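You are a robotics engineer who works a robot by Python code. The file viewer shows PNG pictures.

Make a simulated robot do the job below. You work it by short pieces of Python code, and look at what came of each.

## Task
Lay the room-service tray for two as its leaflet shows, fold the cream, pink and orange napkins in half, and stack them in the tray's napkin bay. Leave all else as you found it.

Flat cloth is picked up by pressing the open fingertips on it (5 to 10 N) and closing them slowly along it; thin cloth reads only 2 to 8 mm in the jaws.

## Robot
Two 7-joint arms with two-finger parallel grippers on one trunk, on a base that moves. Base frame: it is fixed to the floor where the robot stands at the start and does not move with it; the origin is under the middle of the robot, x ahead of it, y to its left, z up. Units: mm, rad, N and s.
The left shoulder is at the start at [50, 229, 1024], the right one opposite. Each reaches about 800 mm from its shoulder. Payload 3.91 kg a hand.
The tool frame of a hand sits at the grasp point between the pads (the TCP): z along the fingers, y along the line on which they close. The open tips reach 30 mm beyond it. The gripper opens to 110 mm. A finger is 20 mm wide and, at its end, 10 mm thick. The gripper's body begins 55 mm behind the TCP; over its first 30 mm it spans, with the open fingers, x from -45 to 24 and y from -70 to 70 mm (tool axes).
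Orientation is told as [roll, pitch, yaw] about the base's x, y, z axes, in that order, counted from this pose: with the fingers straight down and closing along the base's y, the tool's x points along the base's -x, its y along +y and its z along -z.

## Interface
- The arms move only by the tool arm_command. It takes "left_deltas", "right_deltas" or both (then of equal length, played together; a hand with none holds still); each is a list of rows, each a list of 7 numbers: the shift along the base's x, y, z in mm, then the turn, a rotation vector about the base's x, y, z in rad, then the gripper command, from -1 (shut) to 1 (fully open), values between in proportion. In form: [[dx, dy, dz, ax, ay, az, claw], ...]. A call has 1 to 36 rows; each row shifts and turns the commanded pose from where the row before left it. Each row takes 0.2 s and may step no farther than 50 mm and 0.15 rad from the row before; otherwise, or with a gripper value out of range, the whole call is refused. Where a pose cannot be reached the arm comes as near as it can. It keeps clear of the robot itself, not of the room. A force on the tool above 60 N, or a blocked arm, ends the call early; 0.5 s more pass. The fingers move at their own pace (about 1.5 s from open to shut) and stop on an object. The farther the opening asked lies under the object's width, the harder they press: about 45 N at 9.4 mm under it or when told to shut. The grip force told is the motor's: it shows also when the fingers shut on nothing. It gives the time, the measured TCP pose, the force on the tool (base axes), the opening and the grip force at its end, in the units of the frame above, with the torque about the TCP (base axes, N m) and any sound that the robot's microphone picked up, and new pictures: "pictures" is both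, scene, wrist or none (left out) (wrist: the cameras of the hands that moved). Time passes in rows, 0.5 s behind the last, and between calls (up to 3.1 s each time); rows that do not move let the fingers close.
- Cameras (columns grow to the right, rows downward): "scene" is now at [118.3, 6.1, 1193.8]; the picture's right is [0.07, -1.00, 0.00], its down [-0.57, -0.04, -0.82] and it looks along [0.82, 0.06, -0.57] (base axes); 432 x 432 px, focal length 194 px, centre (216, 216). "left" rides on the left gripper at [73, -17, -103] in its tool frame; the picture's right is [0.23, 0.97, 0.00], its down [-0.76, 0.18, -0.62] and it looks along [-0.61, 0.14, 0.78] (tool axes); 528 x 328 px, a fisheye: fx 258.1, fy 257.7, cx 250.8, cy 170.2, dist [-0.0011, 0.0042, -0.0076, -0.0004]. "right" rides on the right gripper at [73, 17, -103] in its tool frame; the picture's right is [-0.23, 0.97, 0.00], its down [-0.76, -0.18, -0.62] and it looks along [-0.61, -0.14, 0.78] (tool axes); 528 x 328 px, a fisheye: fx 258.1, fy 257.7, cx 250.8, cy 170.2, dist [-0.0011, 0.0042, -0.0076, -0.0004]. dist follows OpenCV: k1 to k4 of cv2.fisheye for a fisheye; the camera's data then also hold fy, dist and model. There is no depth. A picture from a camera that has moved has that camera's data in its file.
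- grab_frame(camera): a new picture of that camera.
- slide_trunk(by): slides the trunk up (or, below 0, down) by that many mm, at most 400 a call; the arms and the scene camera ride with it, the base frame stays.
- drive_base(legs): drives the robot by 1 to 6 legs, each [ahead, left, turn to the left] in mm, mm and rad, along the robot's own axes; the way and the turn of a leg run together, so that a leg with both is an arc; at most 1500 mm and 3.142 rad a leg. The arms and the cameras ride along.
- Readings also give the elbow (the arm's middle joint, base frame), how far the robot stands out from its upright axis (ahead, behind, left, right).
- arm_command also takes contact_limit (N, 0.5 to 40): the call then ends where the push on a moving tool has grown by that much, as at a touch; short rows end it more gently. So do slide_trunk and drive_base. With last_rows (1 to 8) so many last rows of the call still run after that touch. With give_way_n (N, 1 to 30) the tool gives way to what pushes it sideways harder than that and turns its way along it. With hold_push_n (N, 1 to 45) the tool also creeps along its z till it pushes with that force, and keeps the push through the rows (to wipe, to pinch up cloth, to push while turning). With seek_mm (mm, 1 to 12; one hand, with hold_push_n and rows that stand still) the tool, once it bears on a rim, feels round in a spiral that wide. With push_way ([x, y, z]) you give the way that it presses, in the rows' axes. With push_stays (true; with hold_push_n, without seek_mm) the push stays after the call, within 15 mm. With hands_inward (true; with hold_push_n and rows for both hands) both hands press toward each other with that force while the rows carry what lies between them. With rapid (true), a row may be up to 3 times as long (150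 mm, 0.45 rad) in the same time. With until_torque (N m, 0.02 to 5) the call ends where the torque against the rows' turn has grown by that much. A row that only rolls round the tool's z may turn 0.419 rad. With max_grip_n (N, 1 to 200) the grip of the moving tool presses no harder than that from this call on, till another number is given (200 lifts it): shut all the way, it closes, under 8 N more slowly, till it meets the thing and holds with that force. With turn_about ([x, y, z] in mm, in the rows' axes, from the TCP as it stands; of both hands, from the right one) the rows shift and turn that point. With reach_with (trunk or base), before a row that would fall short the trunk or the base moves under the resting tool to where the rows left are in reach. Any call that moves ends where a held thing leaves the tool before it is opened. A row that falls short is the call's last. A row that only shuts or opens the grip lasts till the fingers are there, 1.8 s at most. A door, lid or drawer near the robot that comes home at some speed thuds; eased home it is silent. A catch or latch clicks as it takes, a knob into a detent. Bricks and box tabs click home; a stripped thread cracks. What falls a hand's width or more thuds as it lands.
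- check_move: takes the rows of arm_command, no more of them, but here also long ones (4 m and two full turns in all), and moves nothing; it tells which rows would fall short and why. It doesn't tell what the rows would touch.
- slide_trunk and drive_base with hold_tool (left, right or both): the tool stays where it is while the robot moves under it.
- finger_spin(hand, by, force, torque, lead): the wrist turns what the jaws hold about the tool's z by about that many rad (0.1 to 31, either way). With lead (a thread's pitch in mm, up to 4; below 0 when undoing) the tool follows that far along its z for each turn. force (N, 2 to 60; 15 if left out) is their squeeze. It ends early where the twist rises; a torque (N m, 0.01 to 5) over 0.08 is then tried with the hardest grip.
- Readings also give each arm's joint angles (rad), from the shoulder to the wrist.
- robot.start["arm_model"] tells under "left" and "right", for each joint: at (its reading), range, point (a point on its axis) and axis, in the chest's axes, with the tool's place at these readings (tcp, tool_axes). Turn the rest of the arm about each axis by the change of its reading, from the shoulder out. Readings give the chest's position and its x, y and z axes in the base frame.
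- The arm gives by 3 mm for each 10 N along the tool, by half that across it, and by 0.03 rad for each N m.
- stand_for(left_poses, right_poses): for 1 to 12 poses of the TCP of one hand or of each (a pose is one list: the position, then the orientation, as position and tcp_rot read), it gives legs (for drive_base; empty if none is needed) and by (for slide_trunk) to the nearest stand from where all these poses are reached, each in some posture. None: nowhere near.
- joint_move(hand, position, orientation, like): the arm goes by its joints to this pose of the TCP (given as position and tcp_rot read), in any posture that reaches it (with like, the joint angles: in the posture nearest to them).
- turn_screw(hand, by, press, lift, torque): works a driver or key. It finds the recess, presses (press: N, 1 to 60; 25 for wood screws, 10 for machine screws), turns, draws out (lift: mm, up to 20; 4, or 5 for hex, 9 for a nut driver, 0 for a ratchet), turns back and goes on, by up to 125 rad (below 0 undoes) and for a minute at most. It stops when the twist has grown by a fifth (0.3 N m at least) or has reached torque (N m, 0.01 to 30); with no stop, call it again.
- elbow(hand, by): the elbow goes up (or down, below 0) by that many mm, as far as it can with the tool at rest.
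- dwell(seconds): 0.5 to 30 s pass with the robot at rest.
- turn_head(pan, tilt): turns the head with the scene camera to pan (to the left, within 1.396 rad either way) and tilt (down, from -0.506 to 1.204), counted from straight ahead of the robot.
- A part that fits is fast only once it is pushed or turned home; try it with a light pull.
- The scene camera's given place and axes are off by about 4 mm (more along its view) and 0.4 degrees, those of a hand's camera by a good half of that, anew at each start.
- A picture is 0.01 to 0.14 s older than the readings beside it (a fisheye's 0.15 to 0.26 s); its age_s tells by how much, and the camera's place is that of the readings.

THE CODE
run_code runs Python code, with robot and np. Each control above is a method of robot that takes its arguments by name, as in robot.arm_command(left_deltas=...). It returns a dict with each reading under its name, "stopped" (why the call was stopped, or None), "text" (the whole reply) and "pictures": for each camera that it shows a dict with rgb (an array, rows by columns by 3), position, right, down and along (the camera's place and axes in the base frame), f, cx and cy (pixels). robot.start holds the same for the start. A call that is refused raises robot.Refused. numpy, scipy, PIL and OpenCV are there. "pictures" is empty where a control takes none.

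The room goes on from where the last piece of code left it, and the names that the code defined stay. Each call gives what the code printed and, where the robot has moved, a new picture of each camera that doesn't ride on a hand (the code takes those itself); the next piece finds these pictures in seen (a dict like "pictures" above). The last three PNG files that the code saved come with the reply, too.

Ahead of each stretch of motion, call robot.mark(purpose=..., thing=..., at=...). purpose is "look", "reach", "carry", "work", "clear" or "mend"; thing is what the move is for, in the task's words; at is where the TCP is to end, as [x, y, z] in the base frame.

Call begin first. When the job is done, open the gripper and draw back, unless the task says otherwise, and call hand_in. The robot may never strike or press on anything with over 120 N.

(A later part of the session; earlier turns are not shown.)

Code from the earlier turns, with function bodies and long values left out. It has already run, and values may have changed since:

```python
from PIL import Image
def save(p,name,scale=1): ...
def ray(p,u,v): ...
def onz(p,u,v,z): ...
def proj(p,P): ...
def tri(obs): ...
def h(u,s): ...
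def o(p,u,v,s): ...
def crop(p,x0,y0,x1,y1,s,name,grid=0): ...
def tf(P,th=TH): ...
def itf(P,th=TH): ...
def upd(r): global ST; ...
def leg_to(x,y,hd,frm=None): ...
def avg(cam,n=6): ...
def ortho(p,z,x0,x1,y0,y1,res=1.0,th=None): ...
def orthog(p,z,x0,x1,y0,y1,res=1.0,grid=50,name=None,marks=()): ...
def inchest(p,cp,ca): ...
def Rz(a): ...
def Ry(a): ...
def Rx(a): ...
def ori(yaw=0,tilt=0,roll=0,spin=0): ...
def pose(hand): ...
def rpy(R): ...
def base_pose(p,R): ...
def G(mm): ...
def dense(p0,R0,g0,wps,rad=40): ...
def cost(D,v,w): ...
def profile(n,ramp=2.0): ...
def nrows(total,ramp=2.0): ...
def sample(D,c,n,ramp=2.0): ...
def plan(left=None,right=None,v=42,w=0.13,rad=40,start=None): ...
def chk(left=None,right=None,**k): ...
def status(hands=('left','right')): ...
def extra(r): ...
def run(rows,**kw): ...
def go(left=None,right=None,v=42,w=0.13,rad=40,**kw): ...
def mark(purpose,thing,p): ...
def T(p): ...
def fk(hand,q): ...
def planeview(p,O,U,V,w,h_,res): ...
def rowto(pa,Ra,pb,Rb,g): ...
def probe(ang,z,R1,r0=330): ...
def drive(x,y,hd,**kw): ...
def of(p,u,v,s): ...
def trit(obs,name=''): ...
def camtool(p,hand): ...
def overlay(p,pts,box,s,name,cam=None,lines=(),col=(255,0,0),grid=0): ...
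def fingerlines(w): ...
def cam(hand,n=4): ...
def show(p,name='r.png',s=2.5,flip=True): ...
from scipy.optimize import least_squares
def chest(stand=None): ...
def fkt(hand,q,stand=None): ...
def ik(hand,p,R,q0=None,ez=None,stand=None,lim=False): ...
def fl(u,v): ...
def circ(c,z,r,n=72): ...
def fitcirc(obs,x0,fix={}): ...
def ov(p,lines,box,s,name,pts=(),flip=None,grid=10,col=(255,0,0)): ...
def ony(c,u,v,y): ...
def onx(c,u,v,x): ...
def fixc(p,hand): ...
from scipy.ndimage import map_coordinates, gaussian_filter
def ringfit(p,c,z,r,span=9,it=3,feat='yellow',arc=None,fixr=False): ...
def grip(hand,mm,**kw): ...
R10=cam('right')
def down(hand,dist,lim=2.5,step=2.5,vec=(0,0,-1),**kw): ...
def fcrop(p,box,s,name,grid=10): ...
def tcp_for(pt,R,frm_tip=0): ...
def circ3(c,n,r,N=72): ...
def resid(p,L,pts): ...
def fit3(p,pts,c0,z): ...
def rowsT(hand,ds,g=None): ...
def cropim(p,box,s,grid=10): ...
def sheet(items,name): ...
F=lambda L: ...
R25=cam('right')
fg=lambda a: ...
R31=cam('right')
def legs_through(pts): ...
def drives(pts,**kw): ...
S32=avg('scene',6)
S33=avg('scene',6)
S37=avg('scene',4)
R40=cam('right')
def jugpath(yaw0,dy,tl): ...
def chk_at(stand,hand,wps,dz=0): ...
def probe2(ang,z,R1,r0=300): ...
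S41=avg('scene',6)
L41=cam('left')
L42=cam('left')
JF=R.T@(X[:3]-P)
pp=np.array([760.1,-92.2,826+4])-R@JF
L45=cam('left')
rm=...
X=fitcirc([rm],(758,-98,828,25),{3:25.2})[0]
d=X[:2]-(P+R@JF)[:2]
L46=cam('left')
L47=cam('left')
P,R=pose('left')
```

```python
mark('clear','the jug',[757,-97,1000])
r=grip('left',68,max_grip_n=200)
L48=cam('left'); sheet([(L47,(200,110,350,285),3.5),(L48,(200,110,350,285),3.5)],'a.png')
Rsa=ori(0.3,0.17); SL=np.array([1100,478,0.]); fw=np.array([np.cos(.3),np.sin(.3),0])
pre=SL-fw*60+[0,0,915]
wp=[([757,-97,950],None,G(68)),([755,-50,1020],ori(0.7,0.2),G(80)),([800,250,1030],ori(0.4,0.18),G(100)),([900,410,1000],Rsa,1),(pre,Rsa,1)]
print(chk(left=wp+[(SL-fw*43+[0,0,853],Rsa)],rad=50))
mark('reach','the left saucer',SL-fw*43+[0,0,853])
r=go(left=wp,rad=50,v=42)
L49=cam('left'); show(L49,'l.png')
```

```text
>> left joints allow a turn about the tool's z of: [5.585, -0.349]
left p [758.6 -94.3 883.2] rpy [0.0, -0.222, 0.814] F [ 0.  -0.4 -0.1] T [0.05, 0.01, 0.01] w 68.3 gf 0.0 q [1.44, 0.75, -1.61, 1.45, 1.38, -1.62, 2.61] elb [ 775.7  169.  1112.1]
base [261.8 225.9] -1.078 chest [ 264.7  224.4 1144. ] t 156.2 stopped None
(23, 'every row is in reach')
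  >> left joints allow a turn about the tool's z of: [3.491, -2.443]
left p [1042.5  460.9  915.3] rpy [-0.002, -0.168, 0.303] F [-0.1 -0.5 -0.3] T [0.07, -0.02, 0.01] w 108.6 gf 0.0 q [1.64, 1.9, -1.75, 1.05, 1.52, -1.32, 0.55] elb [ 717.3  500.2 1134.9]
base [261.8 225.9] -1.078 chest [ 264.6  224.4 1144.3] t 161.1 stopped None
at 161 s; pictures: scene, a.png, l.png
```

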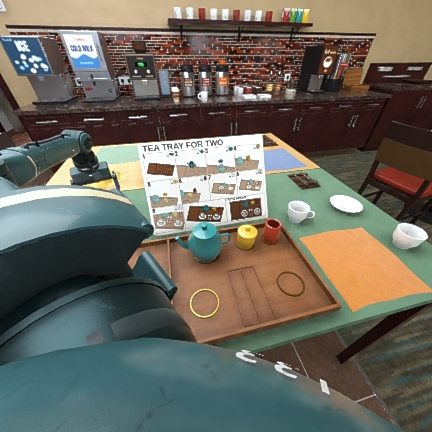

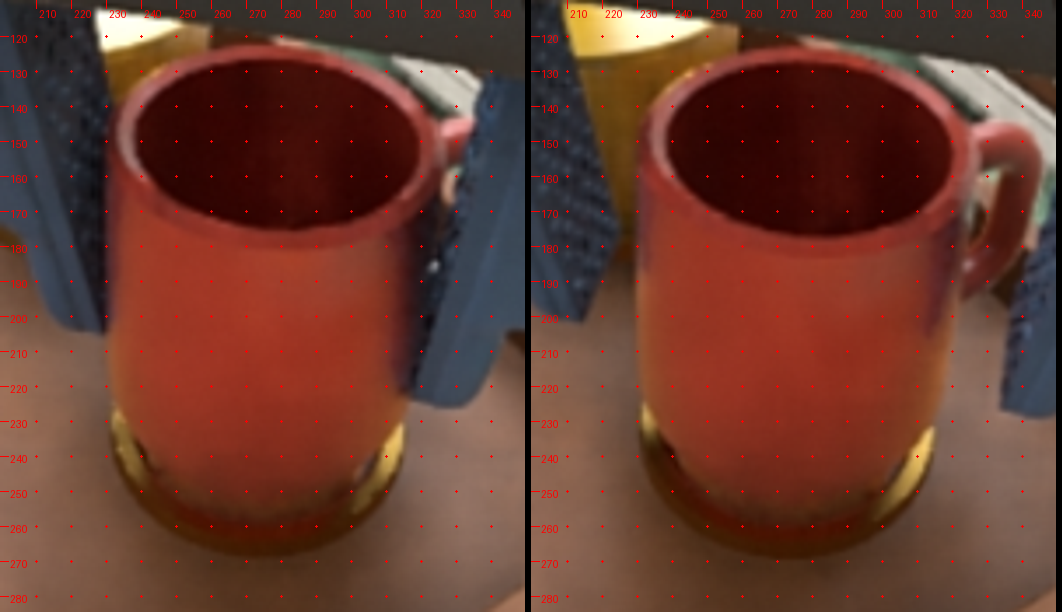

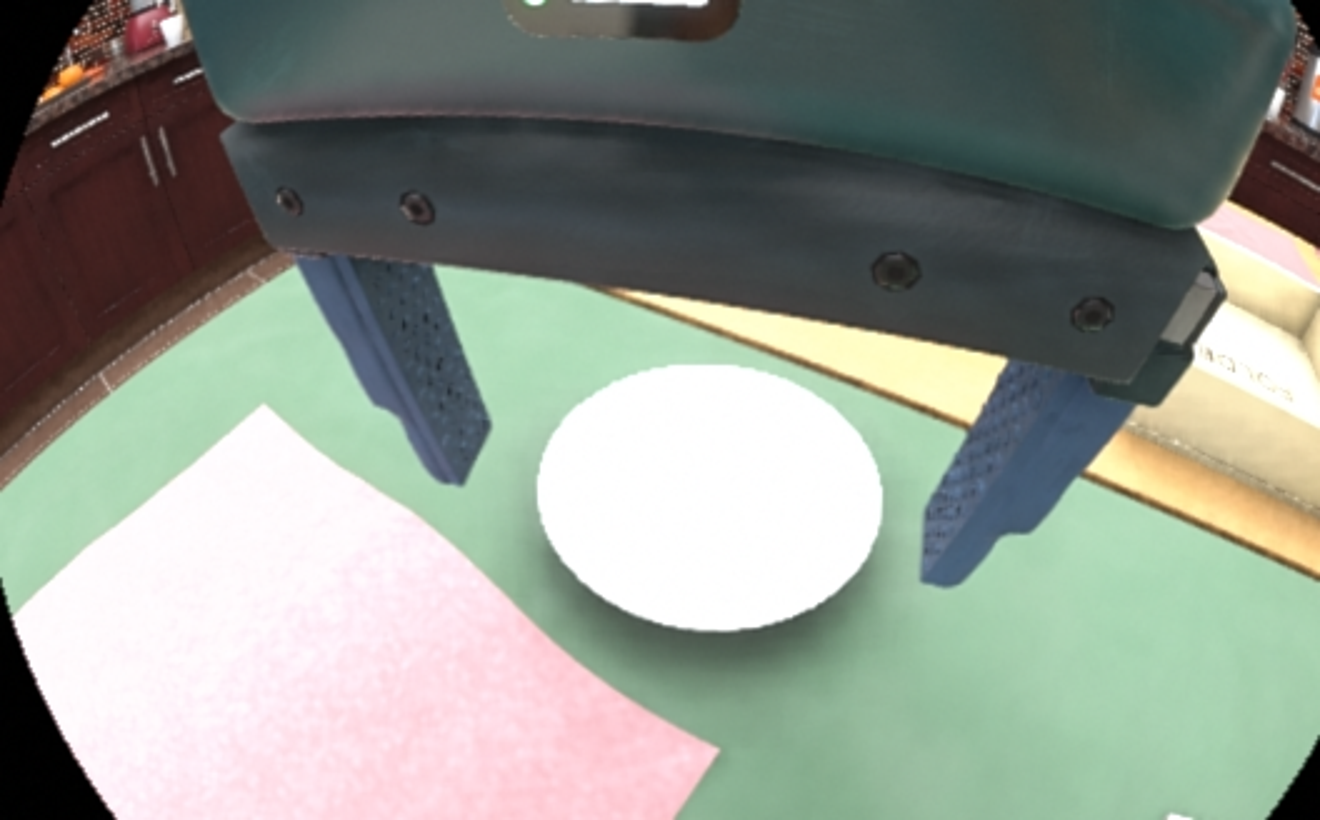

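```python
def edgepts(p,c,z,r,span=10,feat=None,arc=(0,2*np.pi),n=90,minc=25,frac=0.5):
    a=p['rgb'].astype(float); f=a[...,2] if feat is None else feat(a); cm=T(p); out=[]
    for t in np.linspace(arc[0],arc[1],n,endpoint=False):
        rs=np.arange(r-span,r+span,0.2); P=np.stack([c[0]+rs*np.cos(t),c[1]+rs*np.sin(t),np.full_like(rs,z)],-1); uv=proj(cm,P)
        if uv.min()<2 or uv[:,0].max()>a.shape[1]-3 or uv[:,1].max()>a.shape[0]-3: continue
        v=map_coordinates(f,[uv[:,1],uv[:,0]],order=1); hi=np.median(v[:8]); g=-np.gradient(gaussian_filter(v,2)); i=np.argmax(g)
        if hi-v[i:].min()<minc or hi<150 or i<3 or i>len(v)-4: continue
        lo_=max(0,i-8); hi_=min(len(v),i+9); w_=np.clip(g[lo_:hi_],0,None)**2
        out.append((uv[lo_:hi_]*w_[:,None]).sum(0)/w_.sum())
    return out
def robust_circle(p,pts,z,x0):
    P=np.array([onz(T(p),u,v,z)[:2] for u,v in pts])
    s=least_squares(lambda x:np.hypot(P[:,0]-x[0],P[:,1]-x[1])-x[2],x0,loss='cauchy',f_scale=0.4); return s.x,len(P),float(np.median(np.abs(s.fun)).round(2))
e49=edgepts(L49,(1100,478),830,60,span=14)
for z in (826,830,834): print('L49',z,robust_circle(L49,e49,z,(1100,478,60)))
for nm,p,zz in [('S33',S33,(834,838,842)),('S32',S32,(834,838,842)),('S41',S41,(834,838,842)),('S37',S37,(834,838,842)),('R10',R10,(826,830,834)),('L41',L41,(826,830,834)),('R31',R31,(826,830,834)),('R40',R40,(826,830,834))]:
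    e=edgepts(p,(868,-478),zz[1],60,span=18)
    print(nm,[ (z,robust_circle(p,e,z,(868,-478,60))[0].round(1).tolist()) for z in zz],len(e))
for z in (813,816,819): print('pink corner',z,onz(T(L49),*of(L49,720,750,2.5)[1:],z),onz(T(R25),*fl(230.5,172.5),z),onz(T(L42),*of(L42,1266,766,2.5)[1:],z))
```

```text
L49 826 (array([1103.8,  484.5,   63.6]), 90, 0.16)
L49 830 (array([1100.6,  483. ,   62.2]), 90, 0.16)
L49 834 (array([1097.4,  481.5,   60.7]), 90, 0.15)
S33 [(834, [865.4, -472.3, 61.0]), (838, [864.8, -475.1, 60.3]), (842, [864.2, -477.9, 59.6])] 90
S32 [(834, [868.9, -469.8, 61.4]), (838, [866.4, -474.4, 60.7]), (842, [863.8, -479.1, 60.0])] 90
S41 [(834, [868.4, -485.4, 61.2]), (838, [864.5, -479.9, 60.9]), (842, [860.1, -474.9, 60.2])] 90
S37 [(834, [865.6, -468.8, 61.4]), (838, [865.0, -473.6, 60.7]), (842, [864.4, -478.5, 60.1])] 90
R10 [(826, [859.8, -492.6, 62.3]), (830, [859.8, -488.3, 61.3]), (834, [859.8, -484.0, 60.2])] 47
L41 [(826, [867.4, -481.5, 61.7]), (830, [865.2, -476.5, 61.1]), (834, [863.1, -471.6, 60.5])] 90
R31 [(826, [867.3, -514.5, 62.5]), (830, [864.4, -506.0, 61.5]), (834, [861.5, -497.5, 60.5])] 37
R40 [(826, [866.2, -493.8, 61.1]), (830, [862.6, -488.9, 60.2]), (834, [859.0, -484.1, 59.3])] 70
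pink corner 813 [1019.7  433.4  813. ] [1023.6  430.5  813. ] [761.9 451.8 813. ]
pink corner 816 [1018.8  433.2  816. ] [1019.9  429.2  816. ] [765.5 452.  816. ]
pink corner 819 [1018.   432.9  819. ] [1016.1  427.8  819. ] [769.2 452.2 819. ]
at 161 s; pictures: none, as the robot has not moved
```

```python
SL=np.array([1096.3,481,0.])
r=go(left=[(SL-fw*50+[0,0,885],Rsa,1),(SL-fw*49+[0,0,856],Rsa,1)],v=18,rad=10,contact_limit=3)
L50=cam('left'); show(L50,'l.png')
e=edgepts(L50,SL,835,60,span=12)
P,R=pose('left')
for z in (832,835,838):
    X=robust_circle(L50,e,z,(1096,481,60)); print(z,X,'in tool',R.T@(np.r_[X[0][:2],z]-P))
```

```text
>> left joints allow a turn about the tool's z of: [3.491, -2.443]
left p [1050.4  466.6  855.7] rpy [-0.002, -0.167, 0.295] F [ 0.2 -0.2 -0.2] T [0.04, 0.03, 0.01] w 108.6 gf 0.1 q [1.67, 1.82, -2.04, 0.92, 1.71, -1.11, 0.48] elb [ 732.8  481.9 1129.1]
base [261.8 225.9] -1.078 chest [ 264.7  224.4 1144.3] t 164.1 stopped None
832 (array([1098. ,  483.2,   61.5]), 61, 0.12) in tool [-45.7   2.1  31.7]
835 (array([1094.6,  481.7,   59.9]), 61, 0.12) in tool [-42.6   1.6  28.2]
838 (array([1091.2,  480.1,   58.2]), 61, 0.11) in tool [-39.5   1.1  24.6]
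at 164 s; pictures: scene, l.png
```

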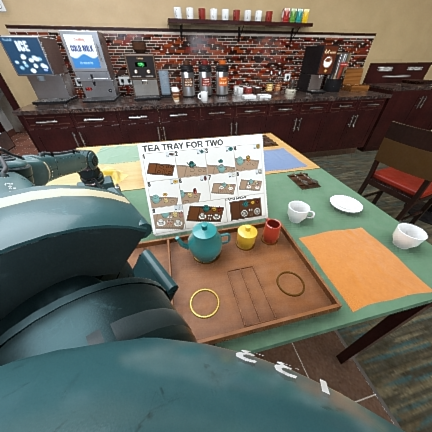

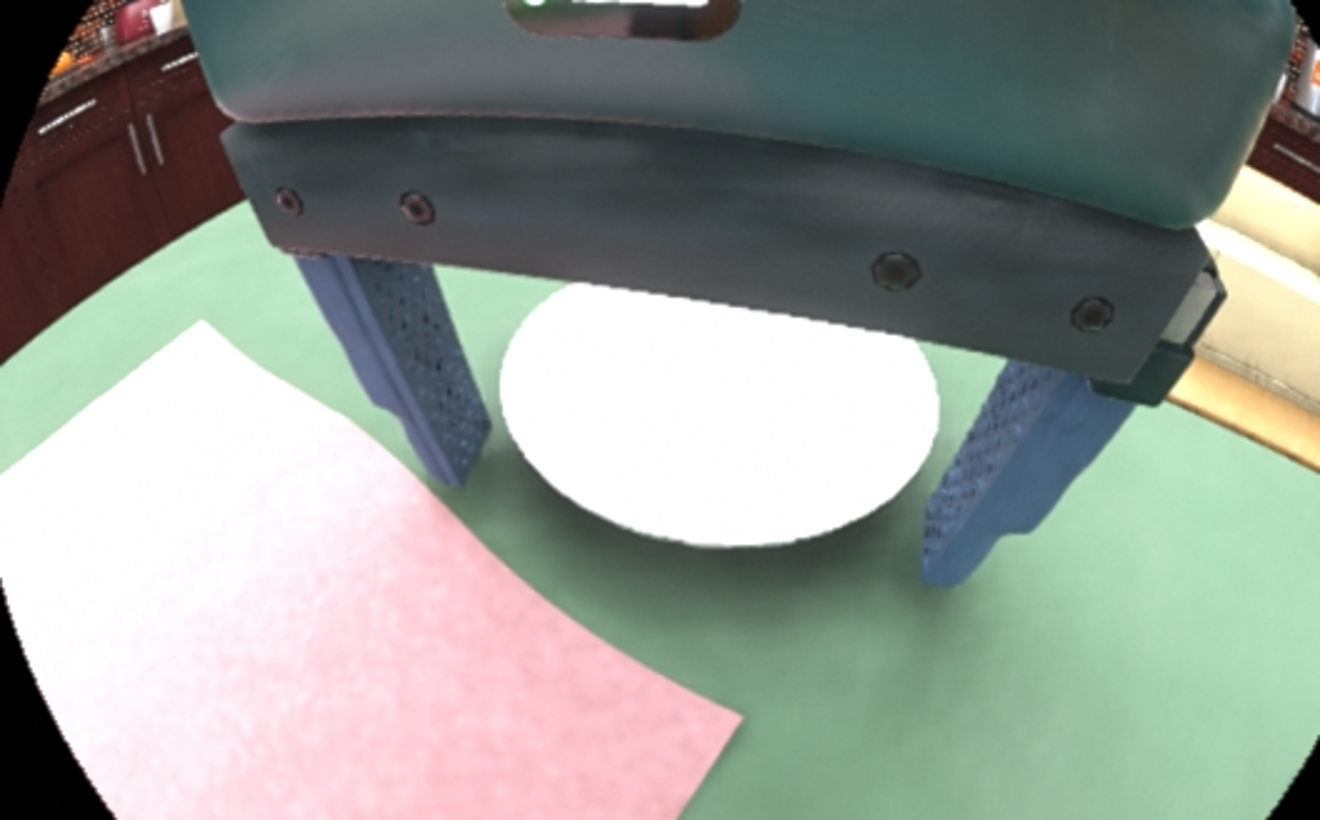

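```python
lf=np.array([-fw[1],fw[0],0])
r=run(rowsT('left',[fw*2+lf*0.7,fw*3,fw*2.5,fw*1.5,fw*0.5]),contact_limit=4); status(['left'])
L51=cam('left',2)
r=grip('left',None,max_grip_n=35)
L52=cam('left',2)
P,R=pose('left')
for p in (L51,L52):
    X=robust_circle(p,edgepts(p,SL,835,60,span=12),835,(1096,481,60)); print(X,'in tool',R.T@(np.r_[X[0][:2],835]-P))
show(L52,'l.png')
```

```text
>> left joints allow a turn about the tool's z of: [3.316, -2.443]
left p [1059.5  470.5  855.8] rpy [-0.002, -0.167, 0.297] F [ 0.2 -0.5  0. ] T [0.06, 0.03, 0.0] w 108.6 gf 0.1 q [1.68, 1.77, -2.09, 0.83, 1.77, -1.11, 0.42] elb [ 740.6  471.1 1128.9]
base [261.8 225.9] -1.078 chest [ 264.7  224.4 1144.3] t 165.4 stopped None
  >> left joints allow a turn about the tool's z of: [3.316, -2.443]
left p [1059.1  469.9  855.9] rpy [0.0, -0.168, 0.295] F [-0.  -0.4  0.1] T [0.05, -0.03, 0.0] w 104.2 gf 30.7 q [1.68, 1.77, -2.08, 0.83, 1.76, -1.11, 0.43] elb [ 740.6  471.1 1128.9]
base [261.8 225.9] -1.078 chest [ 264.7  224.4 1144.3] t 166.2 stopped None
(array([1094.6,  482.7,   59.6]), 68, 0.12) in tool [-33.7   1.9  26.9]
(array([1095. ,  481. ,   59.8]), 68, 0.16) in tool [-33.6   0.2  26.9]
at 166 s; pictures: scene, l.png
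```

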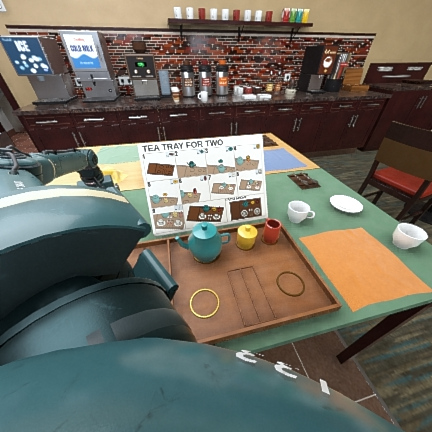

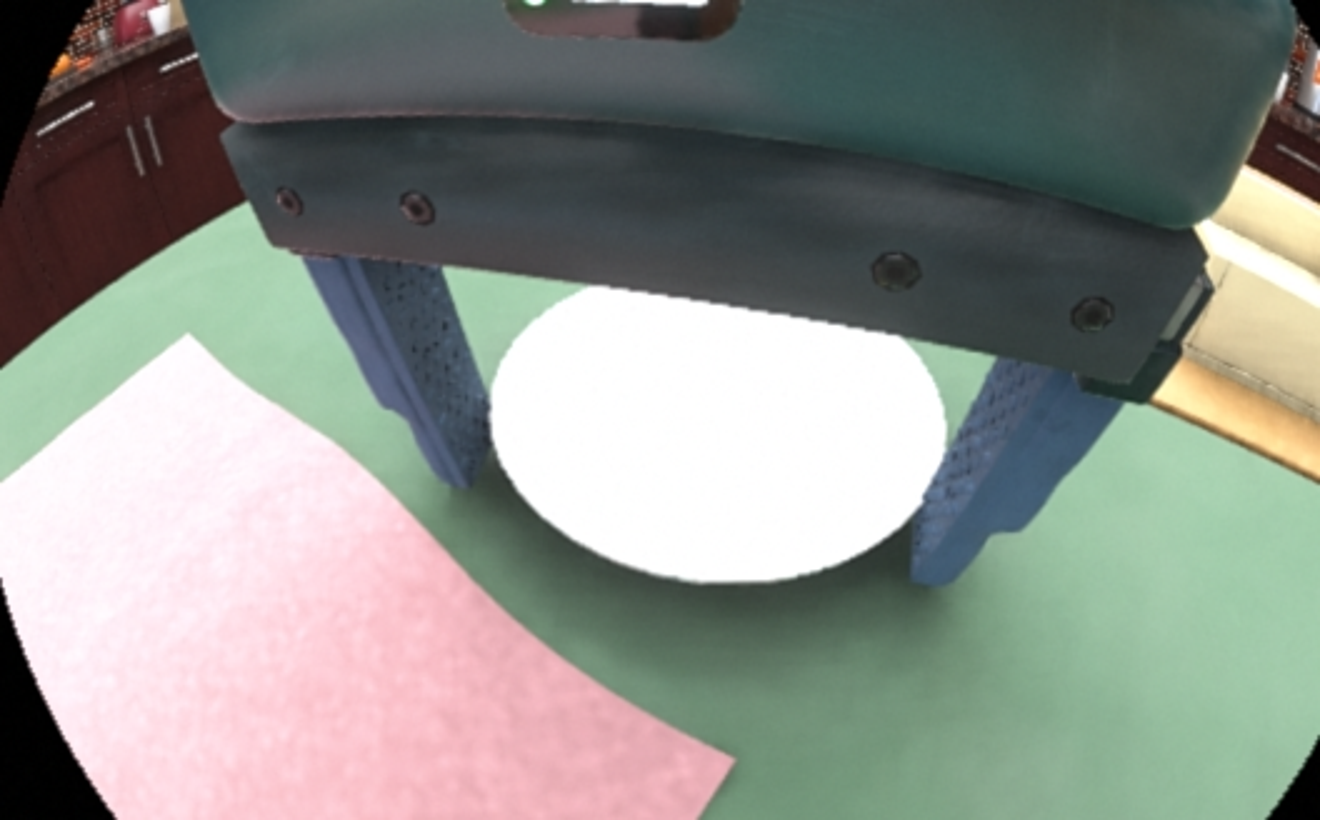

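```python
SAU=R.T@(np.array([1095,481,835.])-P); print(SAU)
mark('carry','the left saucer',[556,154,862])
r=run(rowsT('left',[[0,0,2],[0,0,3],[0,0,4],[0,0,4],[0,0,3]])); status(['left'])
L53=cam('left',2)
def saucer_in_hand(p,r0=60):
    P,R=p['pose']; c=P+R@SAU; e=edgepts(p,c,c[2],60,span=14)
    def f(x): return resid(p,circ3(x[:3],[x[3],x[4],1],r0,720),e)
    s=least_squares(f,[c[0],c[1],c[2],1e-3,1e-3],x_scale=[1,1,1,.01,.01],loss='cauchy',f_scale=0.4)
    return s.x[:3],np.round(s.x[3:],3).tolist(),R.T@(s.x[:3]-P),float(np.median(np.abs(s.fun)).round(2))
print(saucer_in_hand(L52)); print(saucer_in_hand(L53)); show(L53,'l.png',2)
```

```text
[-33.6   0.2  26.9]
  >> left joints allow a turn about the tool's z of: [3.316, -2.443]
left p [1058.7  470.4  871.7] rpy [0.0, -0.165, 0.297] F [ 0.2 -0.7 -1.1] T [0.09, 0.07, 0.02] w 104.2 gf 30.9 q [1.67, 1.8, -1.99, 0.85, 1.7, -1.16, 0.44] elb [ 736.7  476.6 1131.2]
base [261.8 225.9] -1.078 chest [ 264.8  224.4 1144.3] t 167.6 stopped None
(array([1095.5,  481.3,  834.6]), [-0.003, 0.002], array([-34.1,   0.3,  27.4]), 0.14)
(array([1095. ,  482. ,  850.9]), [-0.008, 0.001], array([-34.2,   0.4,  26.8]), 0.22)
at 168 s; pictures: scene, l.png
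```

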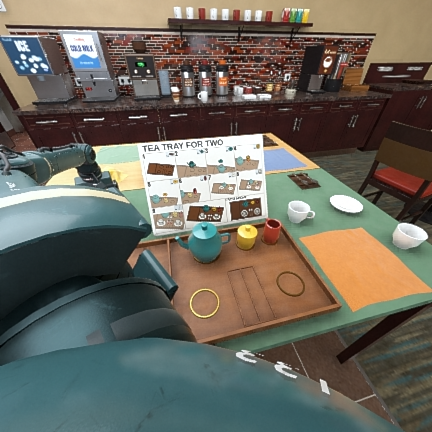

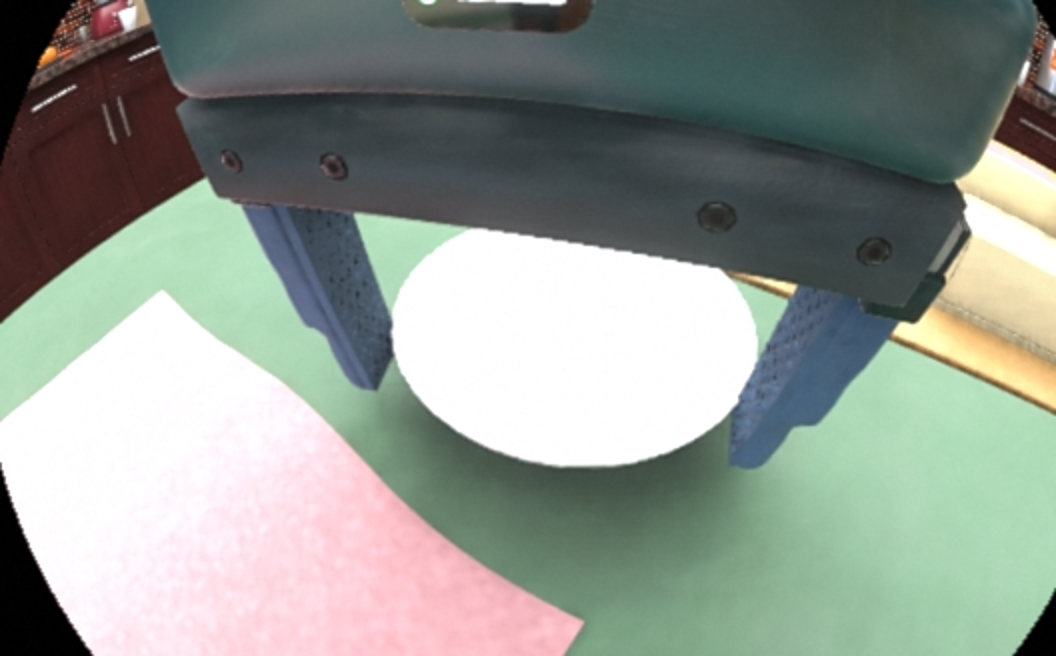

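```python
c,A=chest(); pc=c+A@[430,200,0]; pc[2]=1012
wp=[([1020,466,945],ori(0.28,0.167),-1),([830,400,1008],ori(0.0,0.167),-1),([745,150,1012],ori(-0.6,0.167),-1),(pc,ori(-1.08,0.167),-1)]
print(pc,chk(left=wp,rad=90,v=36,w=0.1))
r=go(left=wp,rad=90,v=36,w=0.1)
L54=cam('left',2); print(saucer_in_hand(L54)); show(L54,'l.png',2)
```

```text
[ 643.7  -60.8 1012. ] (24, 'every row is in reach')
  >> left joints allow a turn about the tool's z of: [4.014, -1.92]
left p [ 644.1  -61.4 1012.1] rpy [0.002, -0.171, -1.08] F [ 0.2 -0.5 -1.1] T [0.1, 0.05, -0.01] w 104.2 gf 30.3 q [1.53, 0.9, -1.34, 2.04, 1.48, -1.69, 1.12] elb [ 791.6  212.6 1140.9]
base [261.8 225.9] -1.078 chest [ 265.   224.4 1144.4] t 172.8 stopped None
(array([663.6, -94.2, 990.8]), [-0.0, 0.007], array([-34. ,   1.6,  27.4]), 0.21)
at 173 s; pictures: scene, l.png
```

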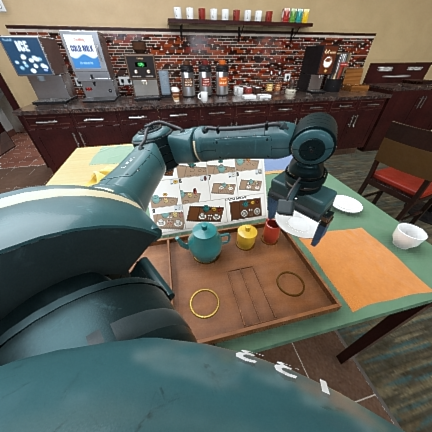

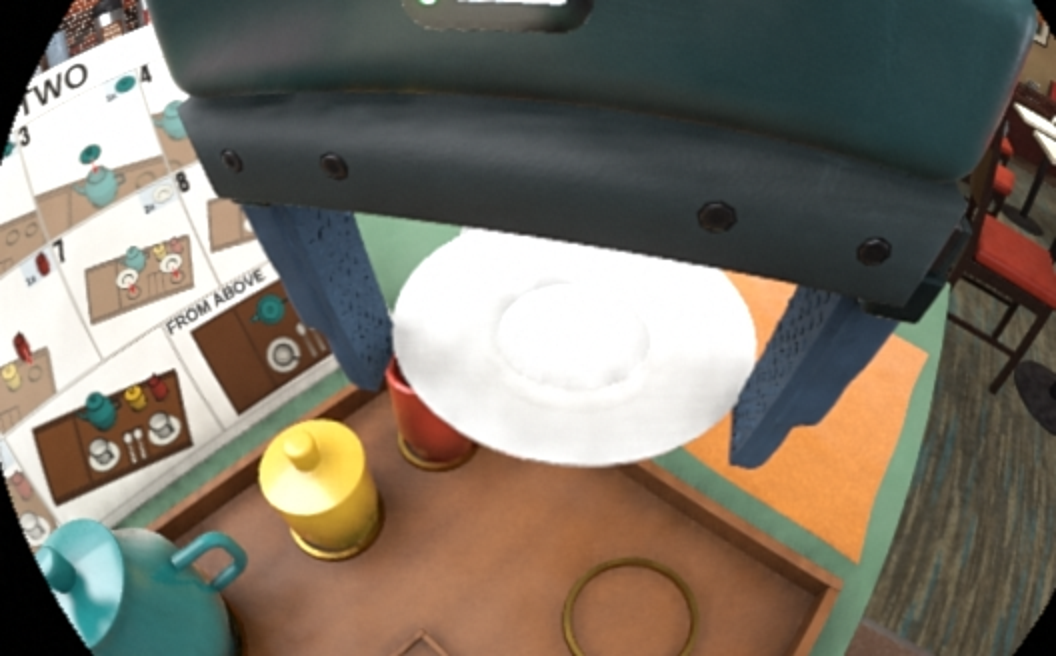

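```python
r=drive(238,-165,0.42); print(r['text'].split('\n')[-3:])
r=upd(robot.turn_head(pan=-0.35,tilt=0.8))
S55=avg('scene',6); save(S55,'s.png',3); L55=cam('left'); show(L55,'l.png',2)
print(saucer_in_hand(L55))
```

```text
>> cut short: leg 1
left p [ 543.2  187.7 1012.1] rpy [0.002, -0.172, 0.44] F [ 0.3  0.3 -1. ] T [-0.06, 0.1, -0.01] w 104.2 gf 30.7 q [1.53, 0.9, -1.34, 2.04, 1.48, -1.69, 1.12] elb [ 277.7  349.3 1141. ]
right p [ 697.9 -214.6 1135.4] rpy [0.001, -0.157, 0.437] F [-0.6  0.4  0.3] T [-0.07, -0.07, -0.01] w 80.8 gf 0.1 q [1.89, 0.96, -1.35, 1.98, -1.33, 1.86, -2.07] elb [ 649.3 -505.3 1210.1]
base [ 238.6 -175.1] 0.436 chest [ 238.  -176.4 1144.6] t 177.2 stopped None
['chest axes: [[0.609, 0.7931, 0.0003], [-0.7931, 0.609, -0.0005], [-0.0005, 0.0001, 1.0]]', 'head pan, tilt: [0.85, 0.7]', 'cut short: leg 1']
(array([578.3, 203.8, 990.6]), [0.005, 0.004], array([-34.1,  -0.1,  27.4]), 0.24)
at 179 s; pictures: scene, s.png, l.png
```

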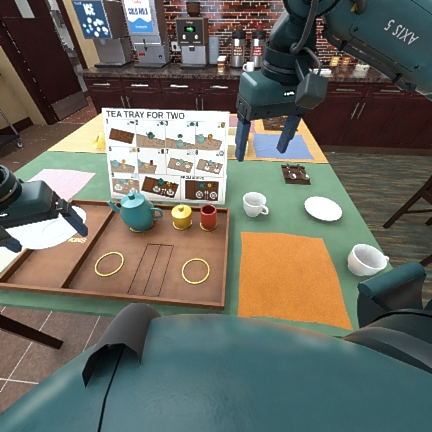

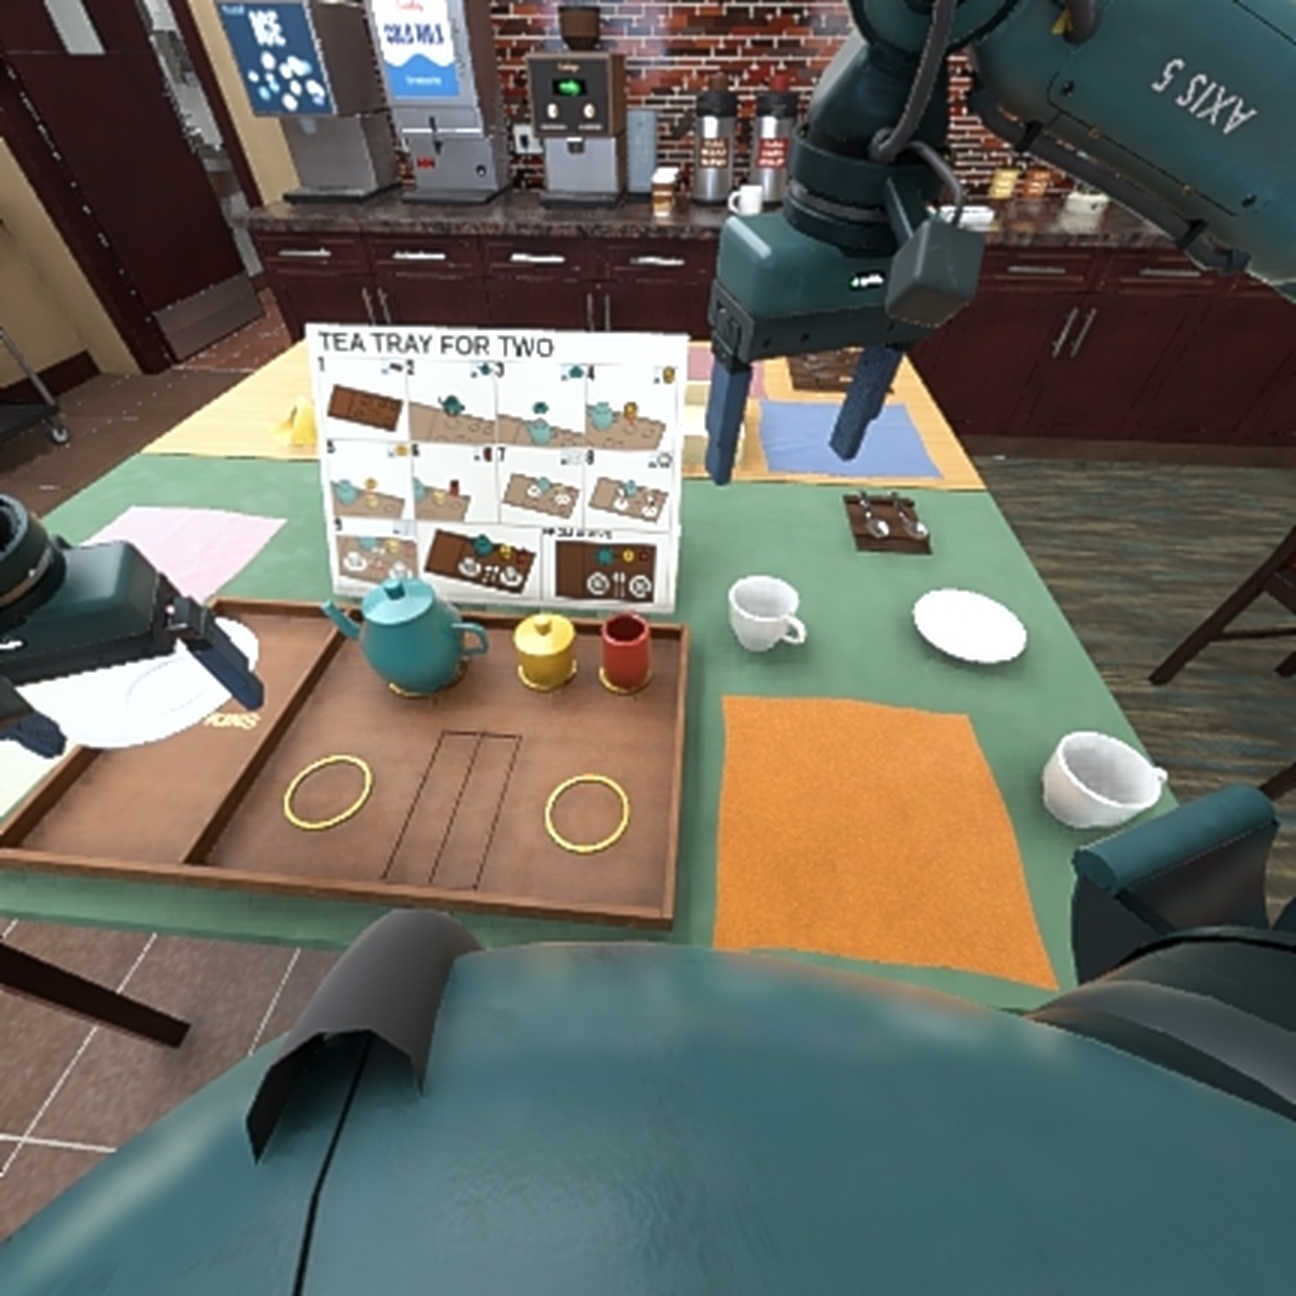

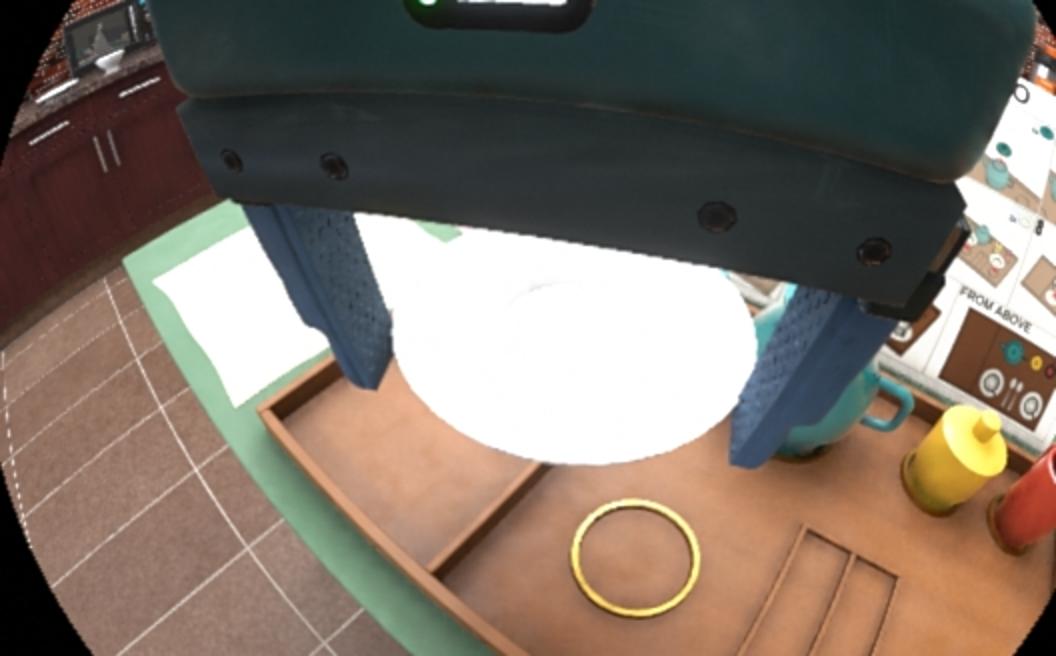

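```python
SAU=np.array([-34.1,0.2,27.3])
print(ringfit(L55,(594,154),826,34,span=12))
Rq=ori(0.0,0.167); pp=np.array([594,154,826+125])-Rq@SAU
r=go(left=[(pp,Rq,-1)],v=25,w=0.1)
L56=cam('left'); show(L56,'l.png')
for z in (823,826,829): print(z,ringfit(L56,(594,154),z,34,span=10,arc=(1.3,5.0)))
print(saucer_in_hand(L56))
```

```text
(array([590.4, 156.4]), np.float64(34.57677657644262), 71, 0.07257314664956027)
  >> left joints allow a turn about the tool's z of: [3.665, -2.269]
left p [555.9 153.4 972.2] rpy [0.002, -0.166, -0.001] F [ 0.4  0.3 -0.9] T [-0.05, 0.1, -0.01] w 104.2 gf 30.3 q [1.45, 0.84, -1.37, 2.04, 1.43, -1.58, 0.74] elb [ 294.3  342.  1121. ]
base [ 238.8 -175.2] 0.436 chest [ 238.7 -176.9 1144.6] t 180.7 stopped None
823 (array([591.5, 156.4]), np.float64(35.00364322854775), 58, 0.07065376954579605)
826 (array([590. , 156.2]), np.float64(34.562375525684566), 58, 0.06939970238702742)
829 (array([588.4, 155.9]), np.float64(34.1205861139824), 58, 0.06784732162289941)
(array([594. , 154.1, 950.7]), [0.015, 0.002], array([-34.1,   0.7,  27.5]), 0.18)
at 181 s; pictures: scene, l.png
```

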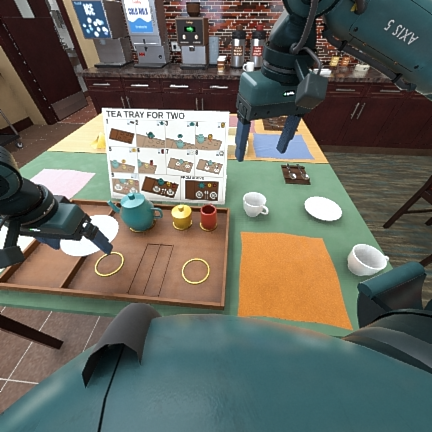

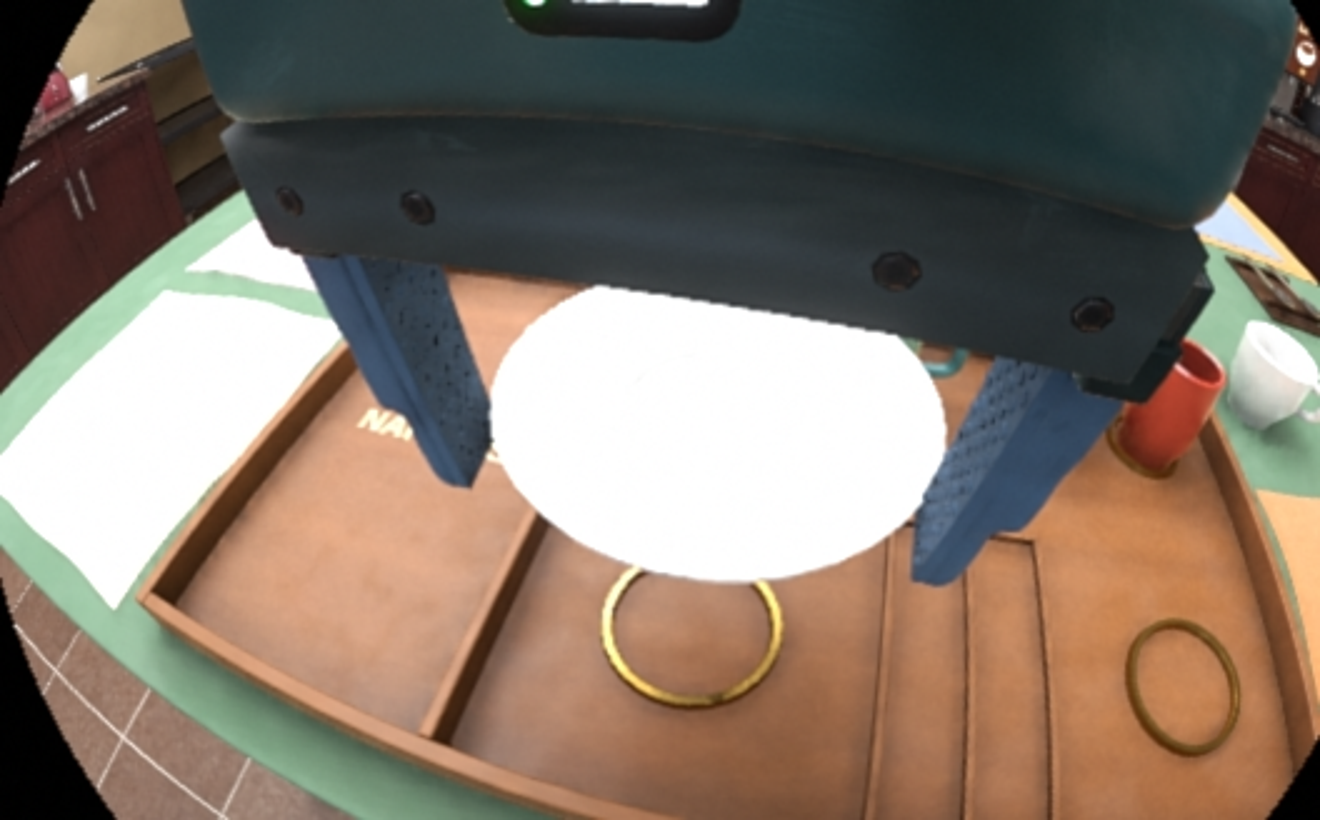

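```python
print('R from hover',ringfit(L56,(592,-80),826.5,34,span=10,feat=fg))
pp=np.array([589.8,156.1,826.5+17+5])-Rq@SAU
r=go(left=[(pp,Rq,-1)],v=22)
L57=cam('left'); show(L57,'l.png',2); S57=avg('scene',6)
for z in (824,826.5,829): print(z,ringfit(L57,(592,-80),z,34,span=10,feat=fg))
print(saucer_in_hand(L57))
print('scene ring',ringfit(S55,(594,154),834,34,span=10))
e=edgepts(S57,(594,154),856,60,span=12)
for z in (853,856,859): print(z,robust_circle(S57,e,z,(594,154,60)))
sheet([(S57,(50,200,170,310),8)],'a.png')
```

```text
R from hover (array([587.9, -78.1]), np.float64(34.18903990908404), 72, 0.13084596468743115)
  >> left joints allow a turn about the tool's z of: [3.84, -2.269]
left p [551.8 155.3 870.2] rpy [0.002, -0.166, -0.0] F [ 0.5  0.1 -1. ] T [-0.02, 0.12, 0.0] w 104.2 gf 30.8 q [1.27, 0.85, -1.5, 2.01, 1.21, -1.39, 0.74] elb [ 284.   339.5 1079.9]
base [ 238.8 -175.2] 0.436 chest [ 238.5 -177.  1144.2] t 182.5 stopped None
824 (array([595.3, -82. ]), np.float64(34.84855975736169), 27, 0.11784791607775702)
826.5 (array([592.9, -78. ]), np.float64(34.19513963674639), 28, 0.12207400274188274)
829 (array([590.4, -73.9]), np.float64(33.55075680170632), 29, 0.12485290445383157)
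(array([589.9, 156.4, 848.7]), [0.013, 0.0], array([-34.1,   1. ,  27.5]), 0.15)
scene ring (array([595.3, 154. ]), np.float64(34.227254690002475), 63, 0.10292154921269514)
853 (array([594.8, 152.7,  59.7]), 57, 0.35)
856 (array([593.1, 150.7,  59.3]), 57, 0.35)
859 (array([591.4, 148.6,  58.9]), 57, 0.35)
at 182 s; pictures: scene, l.png, a.png
```

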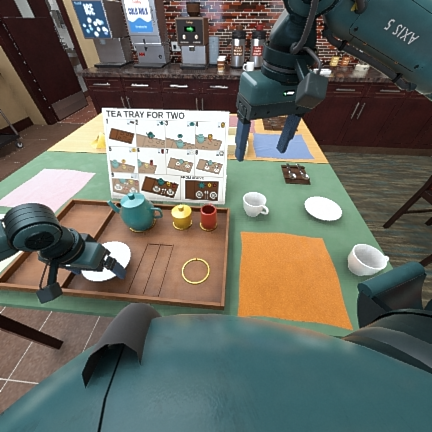

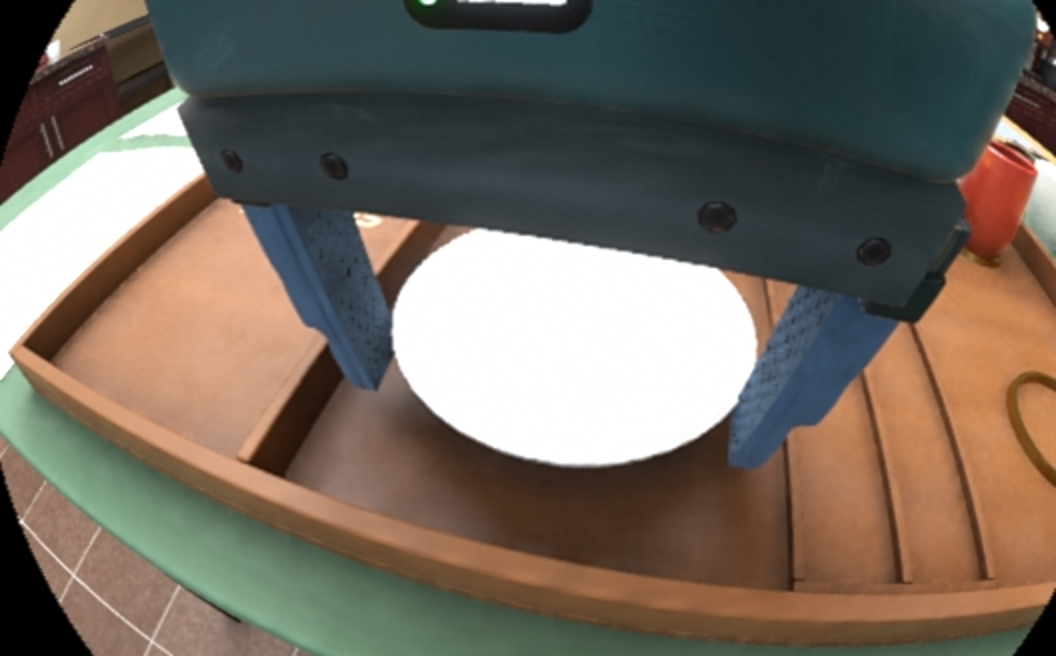

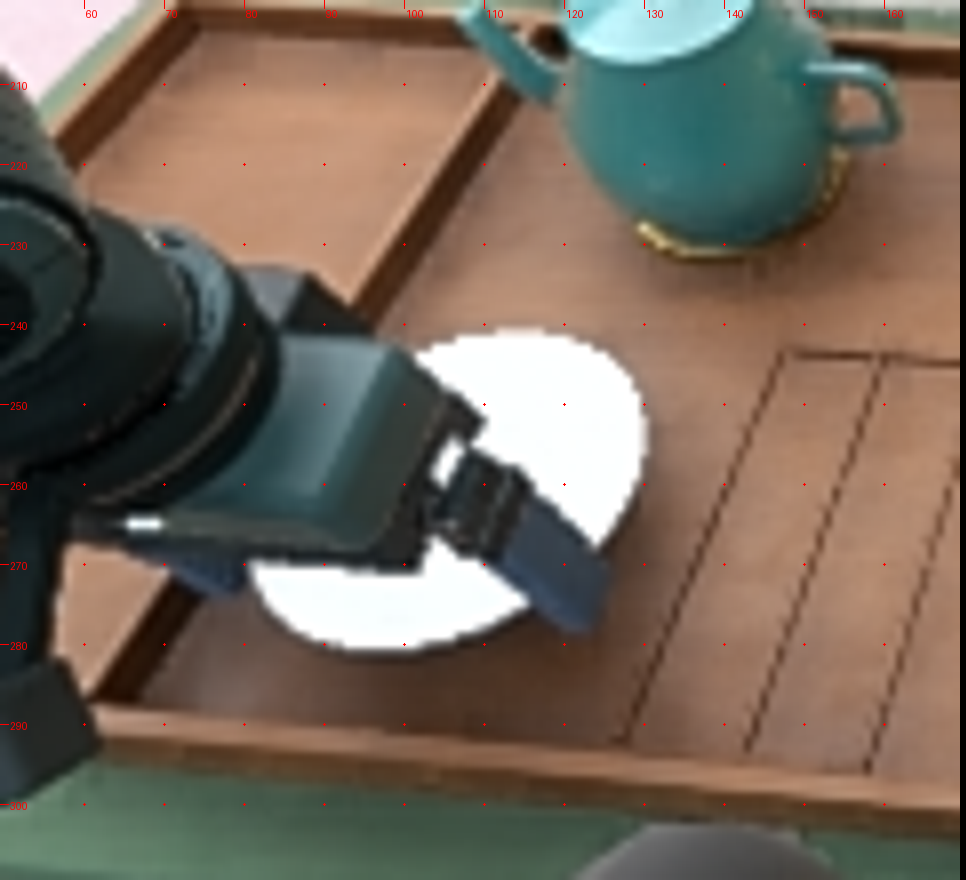

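```python
a=orthog(L56,825,490,700,0,280,0.45,20); b=orthog(L57,825,490,700,0,280,0.45,20)
sheet([a,b],'a.png')
a=orthog(L56,843,480,640,180,420,0.4,20); b=orthog(L57,843,480,640,180,420,0.4,20)
sheet([a,b],'b.png')
```

```text
at 182 s; pictures: a.png, b.png
```

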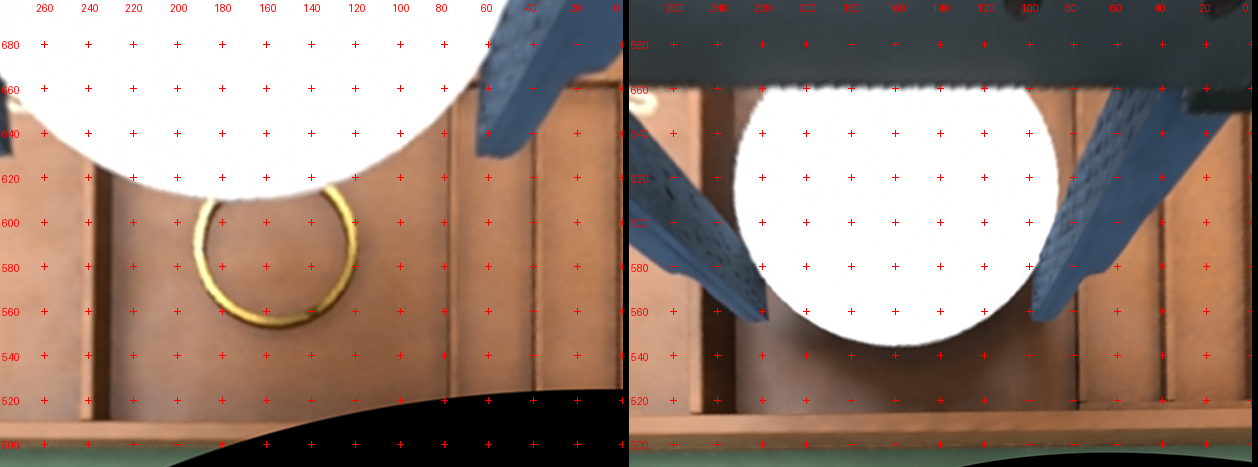

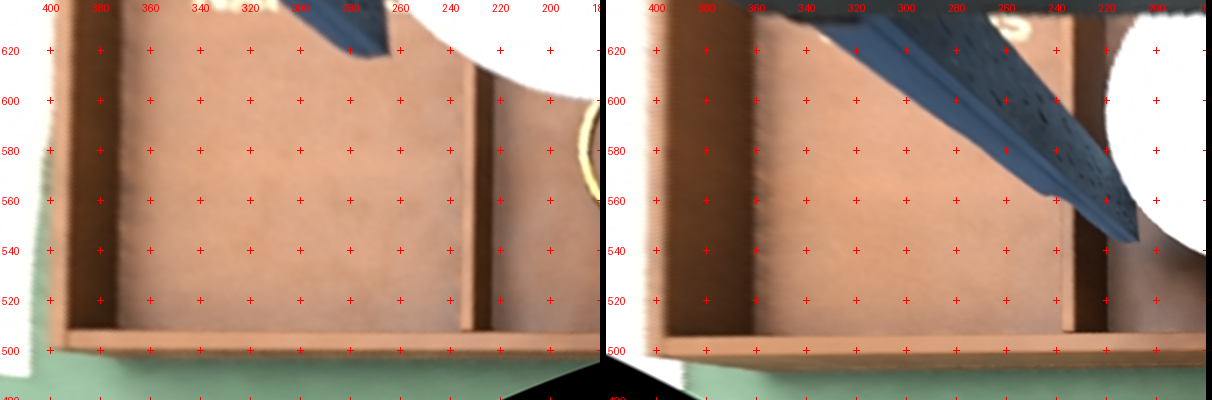

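```python
r=run(rowsT('left',[[0.4,0.6,-0.5],[0.4,0.6,-1]]+[[0,0,-1.5]]*9),contact_limit=2.0); status(['left'])
L58=cam('left'); print(saucer_in_hand(L58)); P,R=pose('left'); print(P+R@SAU)
```

```text
>> left joints allow a turn about the tool's z of: [3.84, -2.618]
  >> stopped in row 8 (left hand): the force on the tool changed by as much as was asked; the commanded pose now lies on the row's line, as far along as the tool got
STOPPED stopped in row 8 (left hand): the force on the tool changed by as much as was asked; the commanded pose now lies on the row's line, as far along as the tool got
left p [552.9 157.  862.6] rpy [0.002, -0.168, 0.0] F [-0.1  0.3  0.3] T [-0.04, 0.02, 0.0] w 104.2 gf 29.6 q [1.25, 0.85, -1.51, 2.0, 1.2, -1.37, 0.73] elb [ 283.9  339.6 1077. ]
base [ 238.9 -175.2] 0.436 chest [ 238.5 -177.  1144.2] t 184.5 stopped stopped in row 8 (left hand): the force on the tool changed by as much as was asked; the commanded pose now lies on the row's line, as far along as the tool got
(array([591.2, 157.9, 841.5]), [-0.002, 0.002], array([-34.2,   0.9,  27.2]), 0.14)
[591.1 157.2 841.4]
at 185 s; pictures: scene
```

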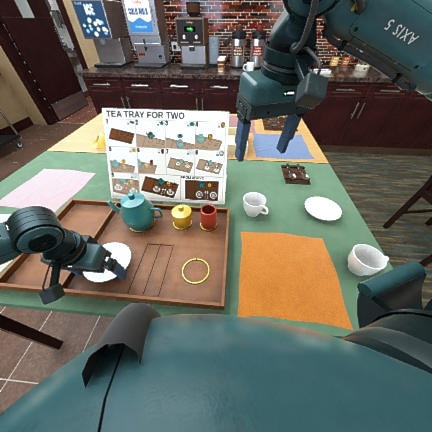

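```python
import inspect
status()
```

```text
left p [552.9 157.  862.6] rpy [0.002, -0.168, 0.0] F [-0.1  0.3  0.3] T [-0.04, 0.02, 0.0] w 104.2 gf 29.6 q [1.25, 0.85, -1.51, 2.0, 1.2, -1.37, 0.73] elb [ 283.9  339.6 1077. ]
right p [ 698.4 -215.1 1135.1] rpy [0.001, -0.155, 0.437] F [-0.5  0.4 -0.1] T [-0.05, -0.08, -0.01] w 80.8 gf 0.0 q [1.89, 0.96, -1.35, 1.98, -1.33, 1.86, -2.07] elb [ 648.8 -506.1 1209.7]
base [ 238.9 -175.2] 0.436 chest [ 238.5 -177.  1144.2] t 184.5 stopped stopped in row 8 (left hand): the force on the tool changed by as much as was asked; the commanded pose now lies on the row's line, as far along as the tool got
at 185 s; pictures: none, as the robot has not moved
```

```python
L59=cam('left'); show(L59,'a.png',2.2)
print(saucer_in_hand(L59))
S59=avg('scene',4); 
Image.fromarray(S59['rgb']).resize((1080,1080),Image.BICUBIC).save('b.png')
```

```text
(array([591.2, 157.9, 841.5]), [-0.002, 0.002], array([-34.2,   0.9,  27.2]), 0.14)
at 185 s; pictures: a.png, b.png
```

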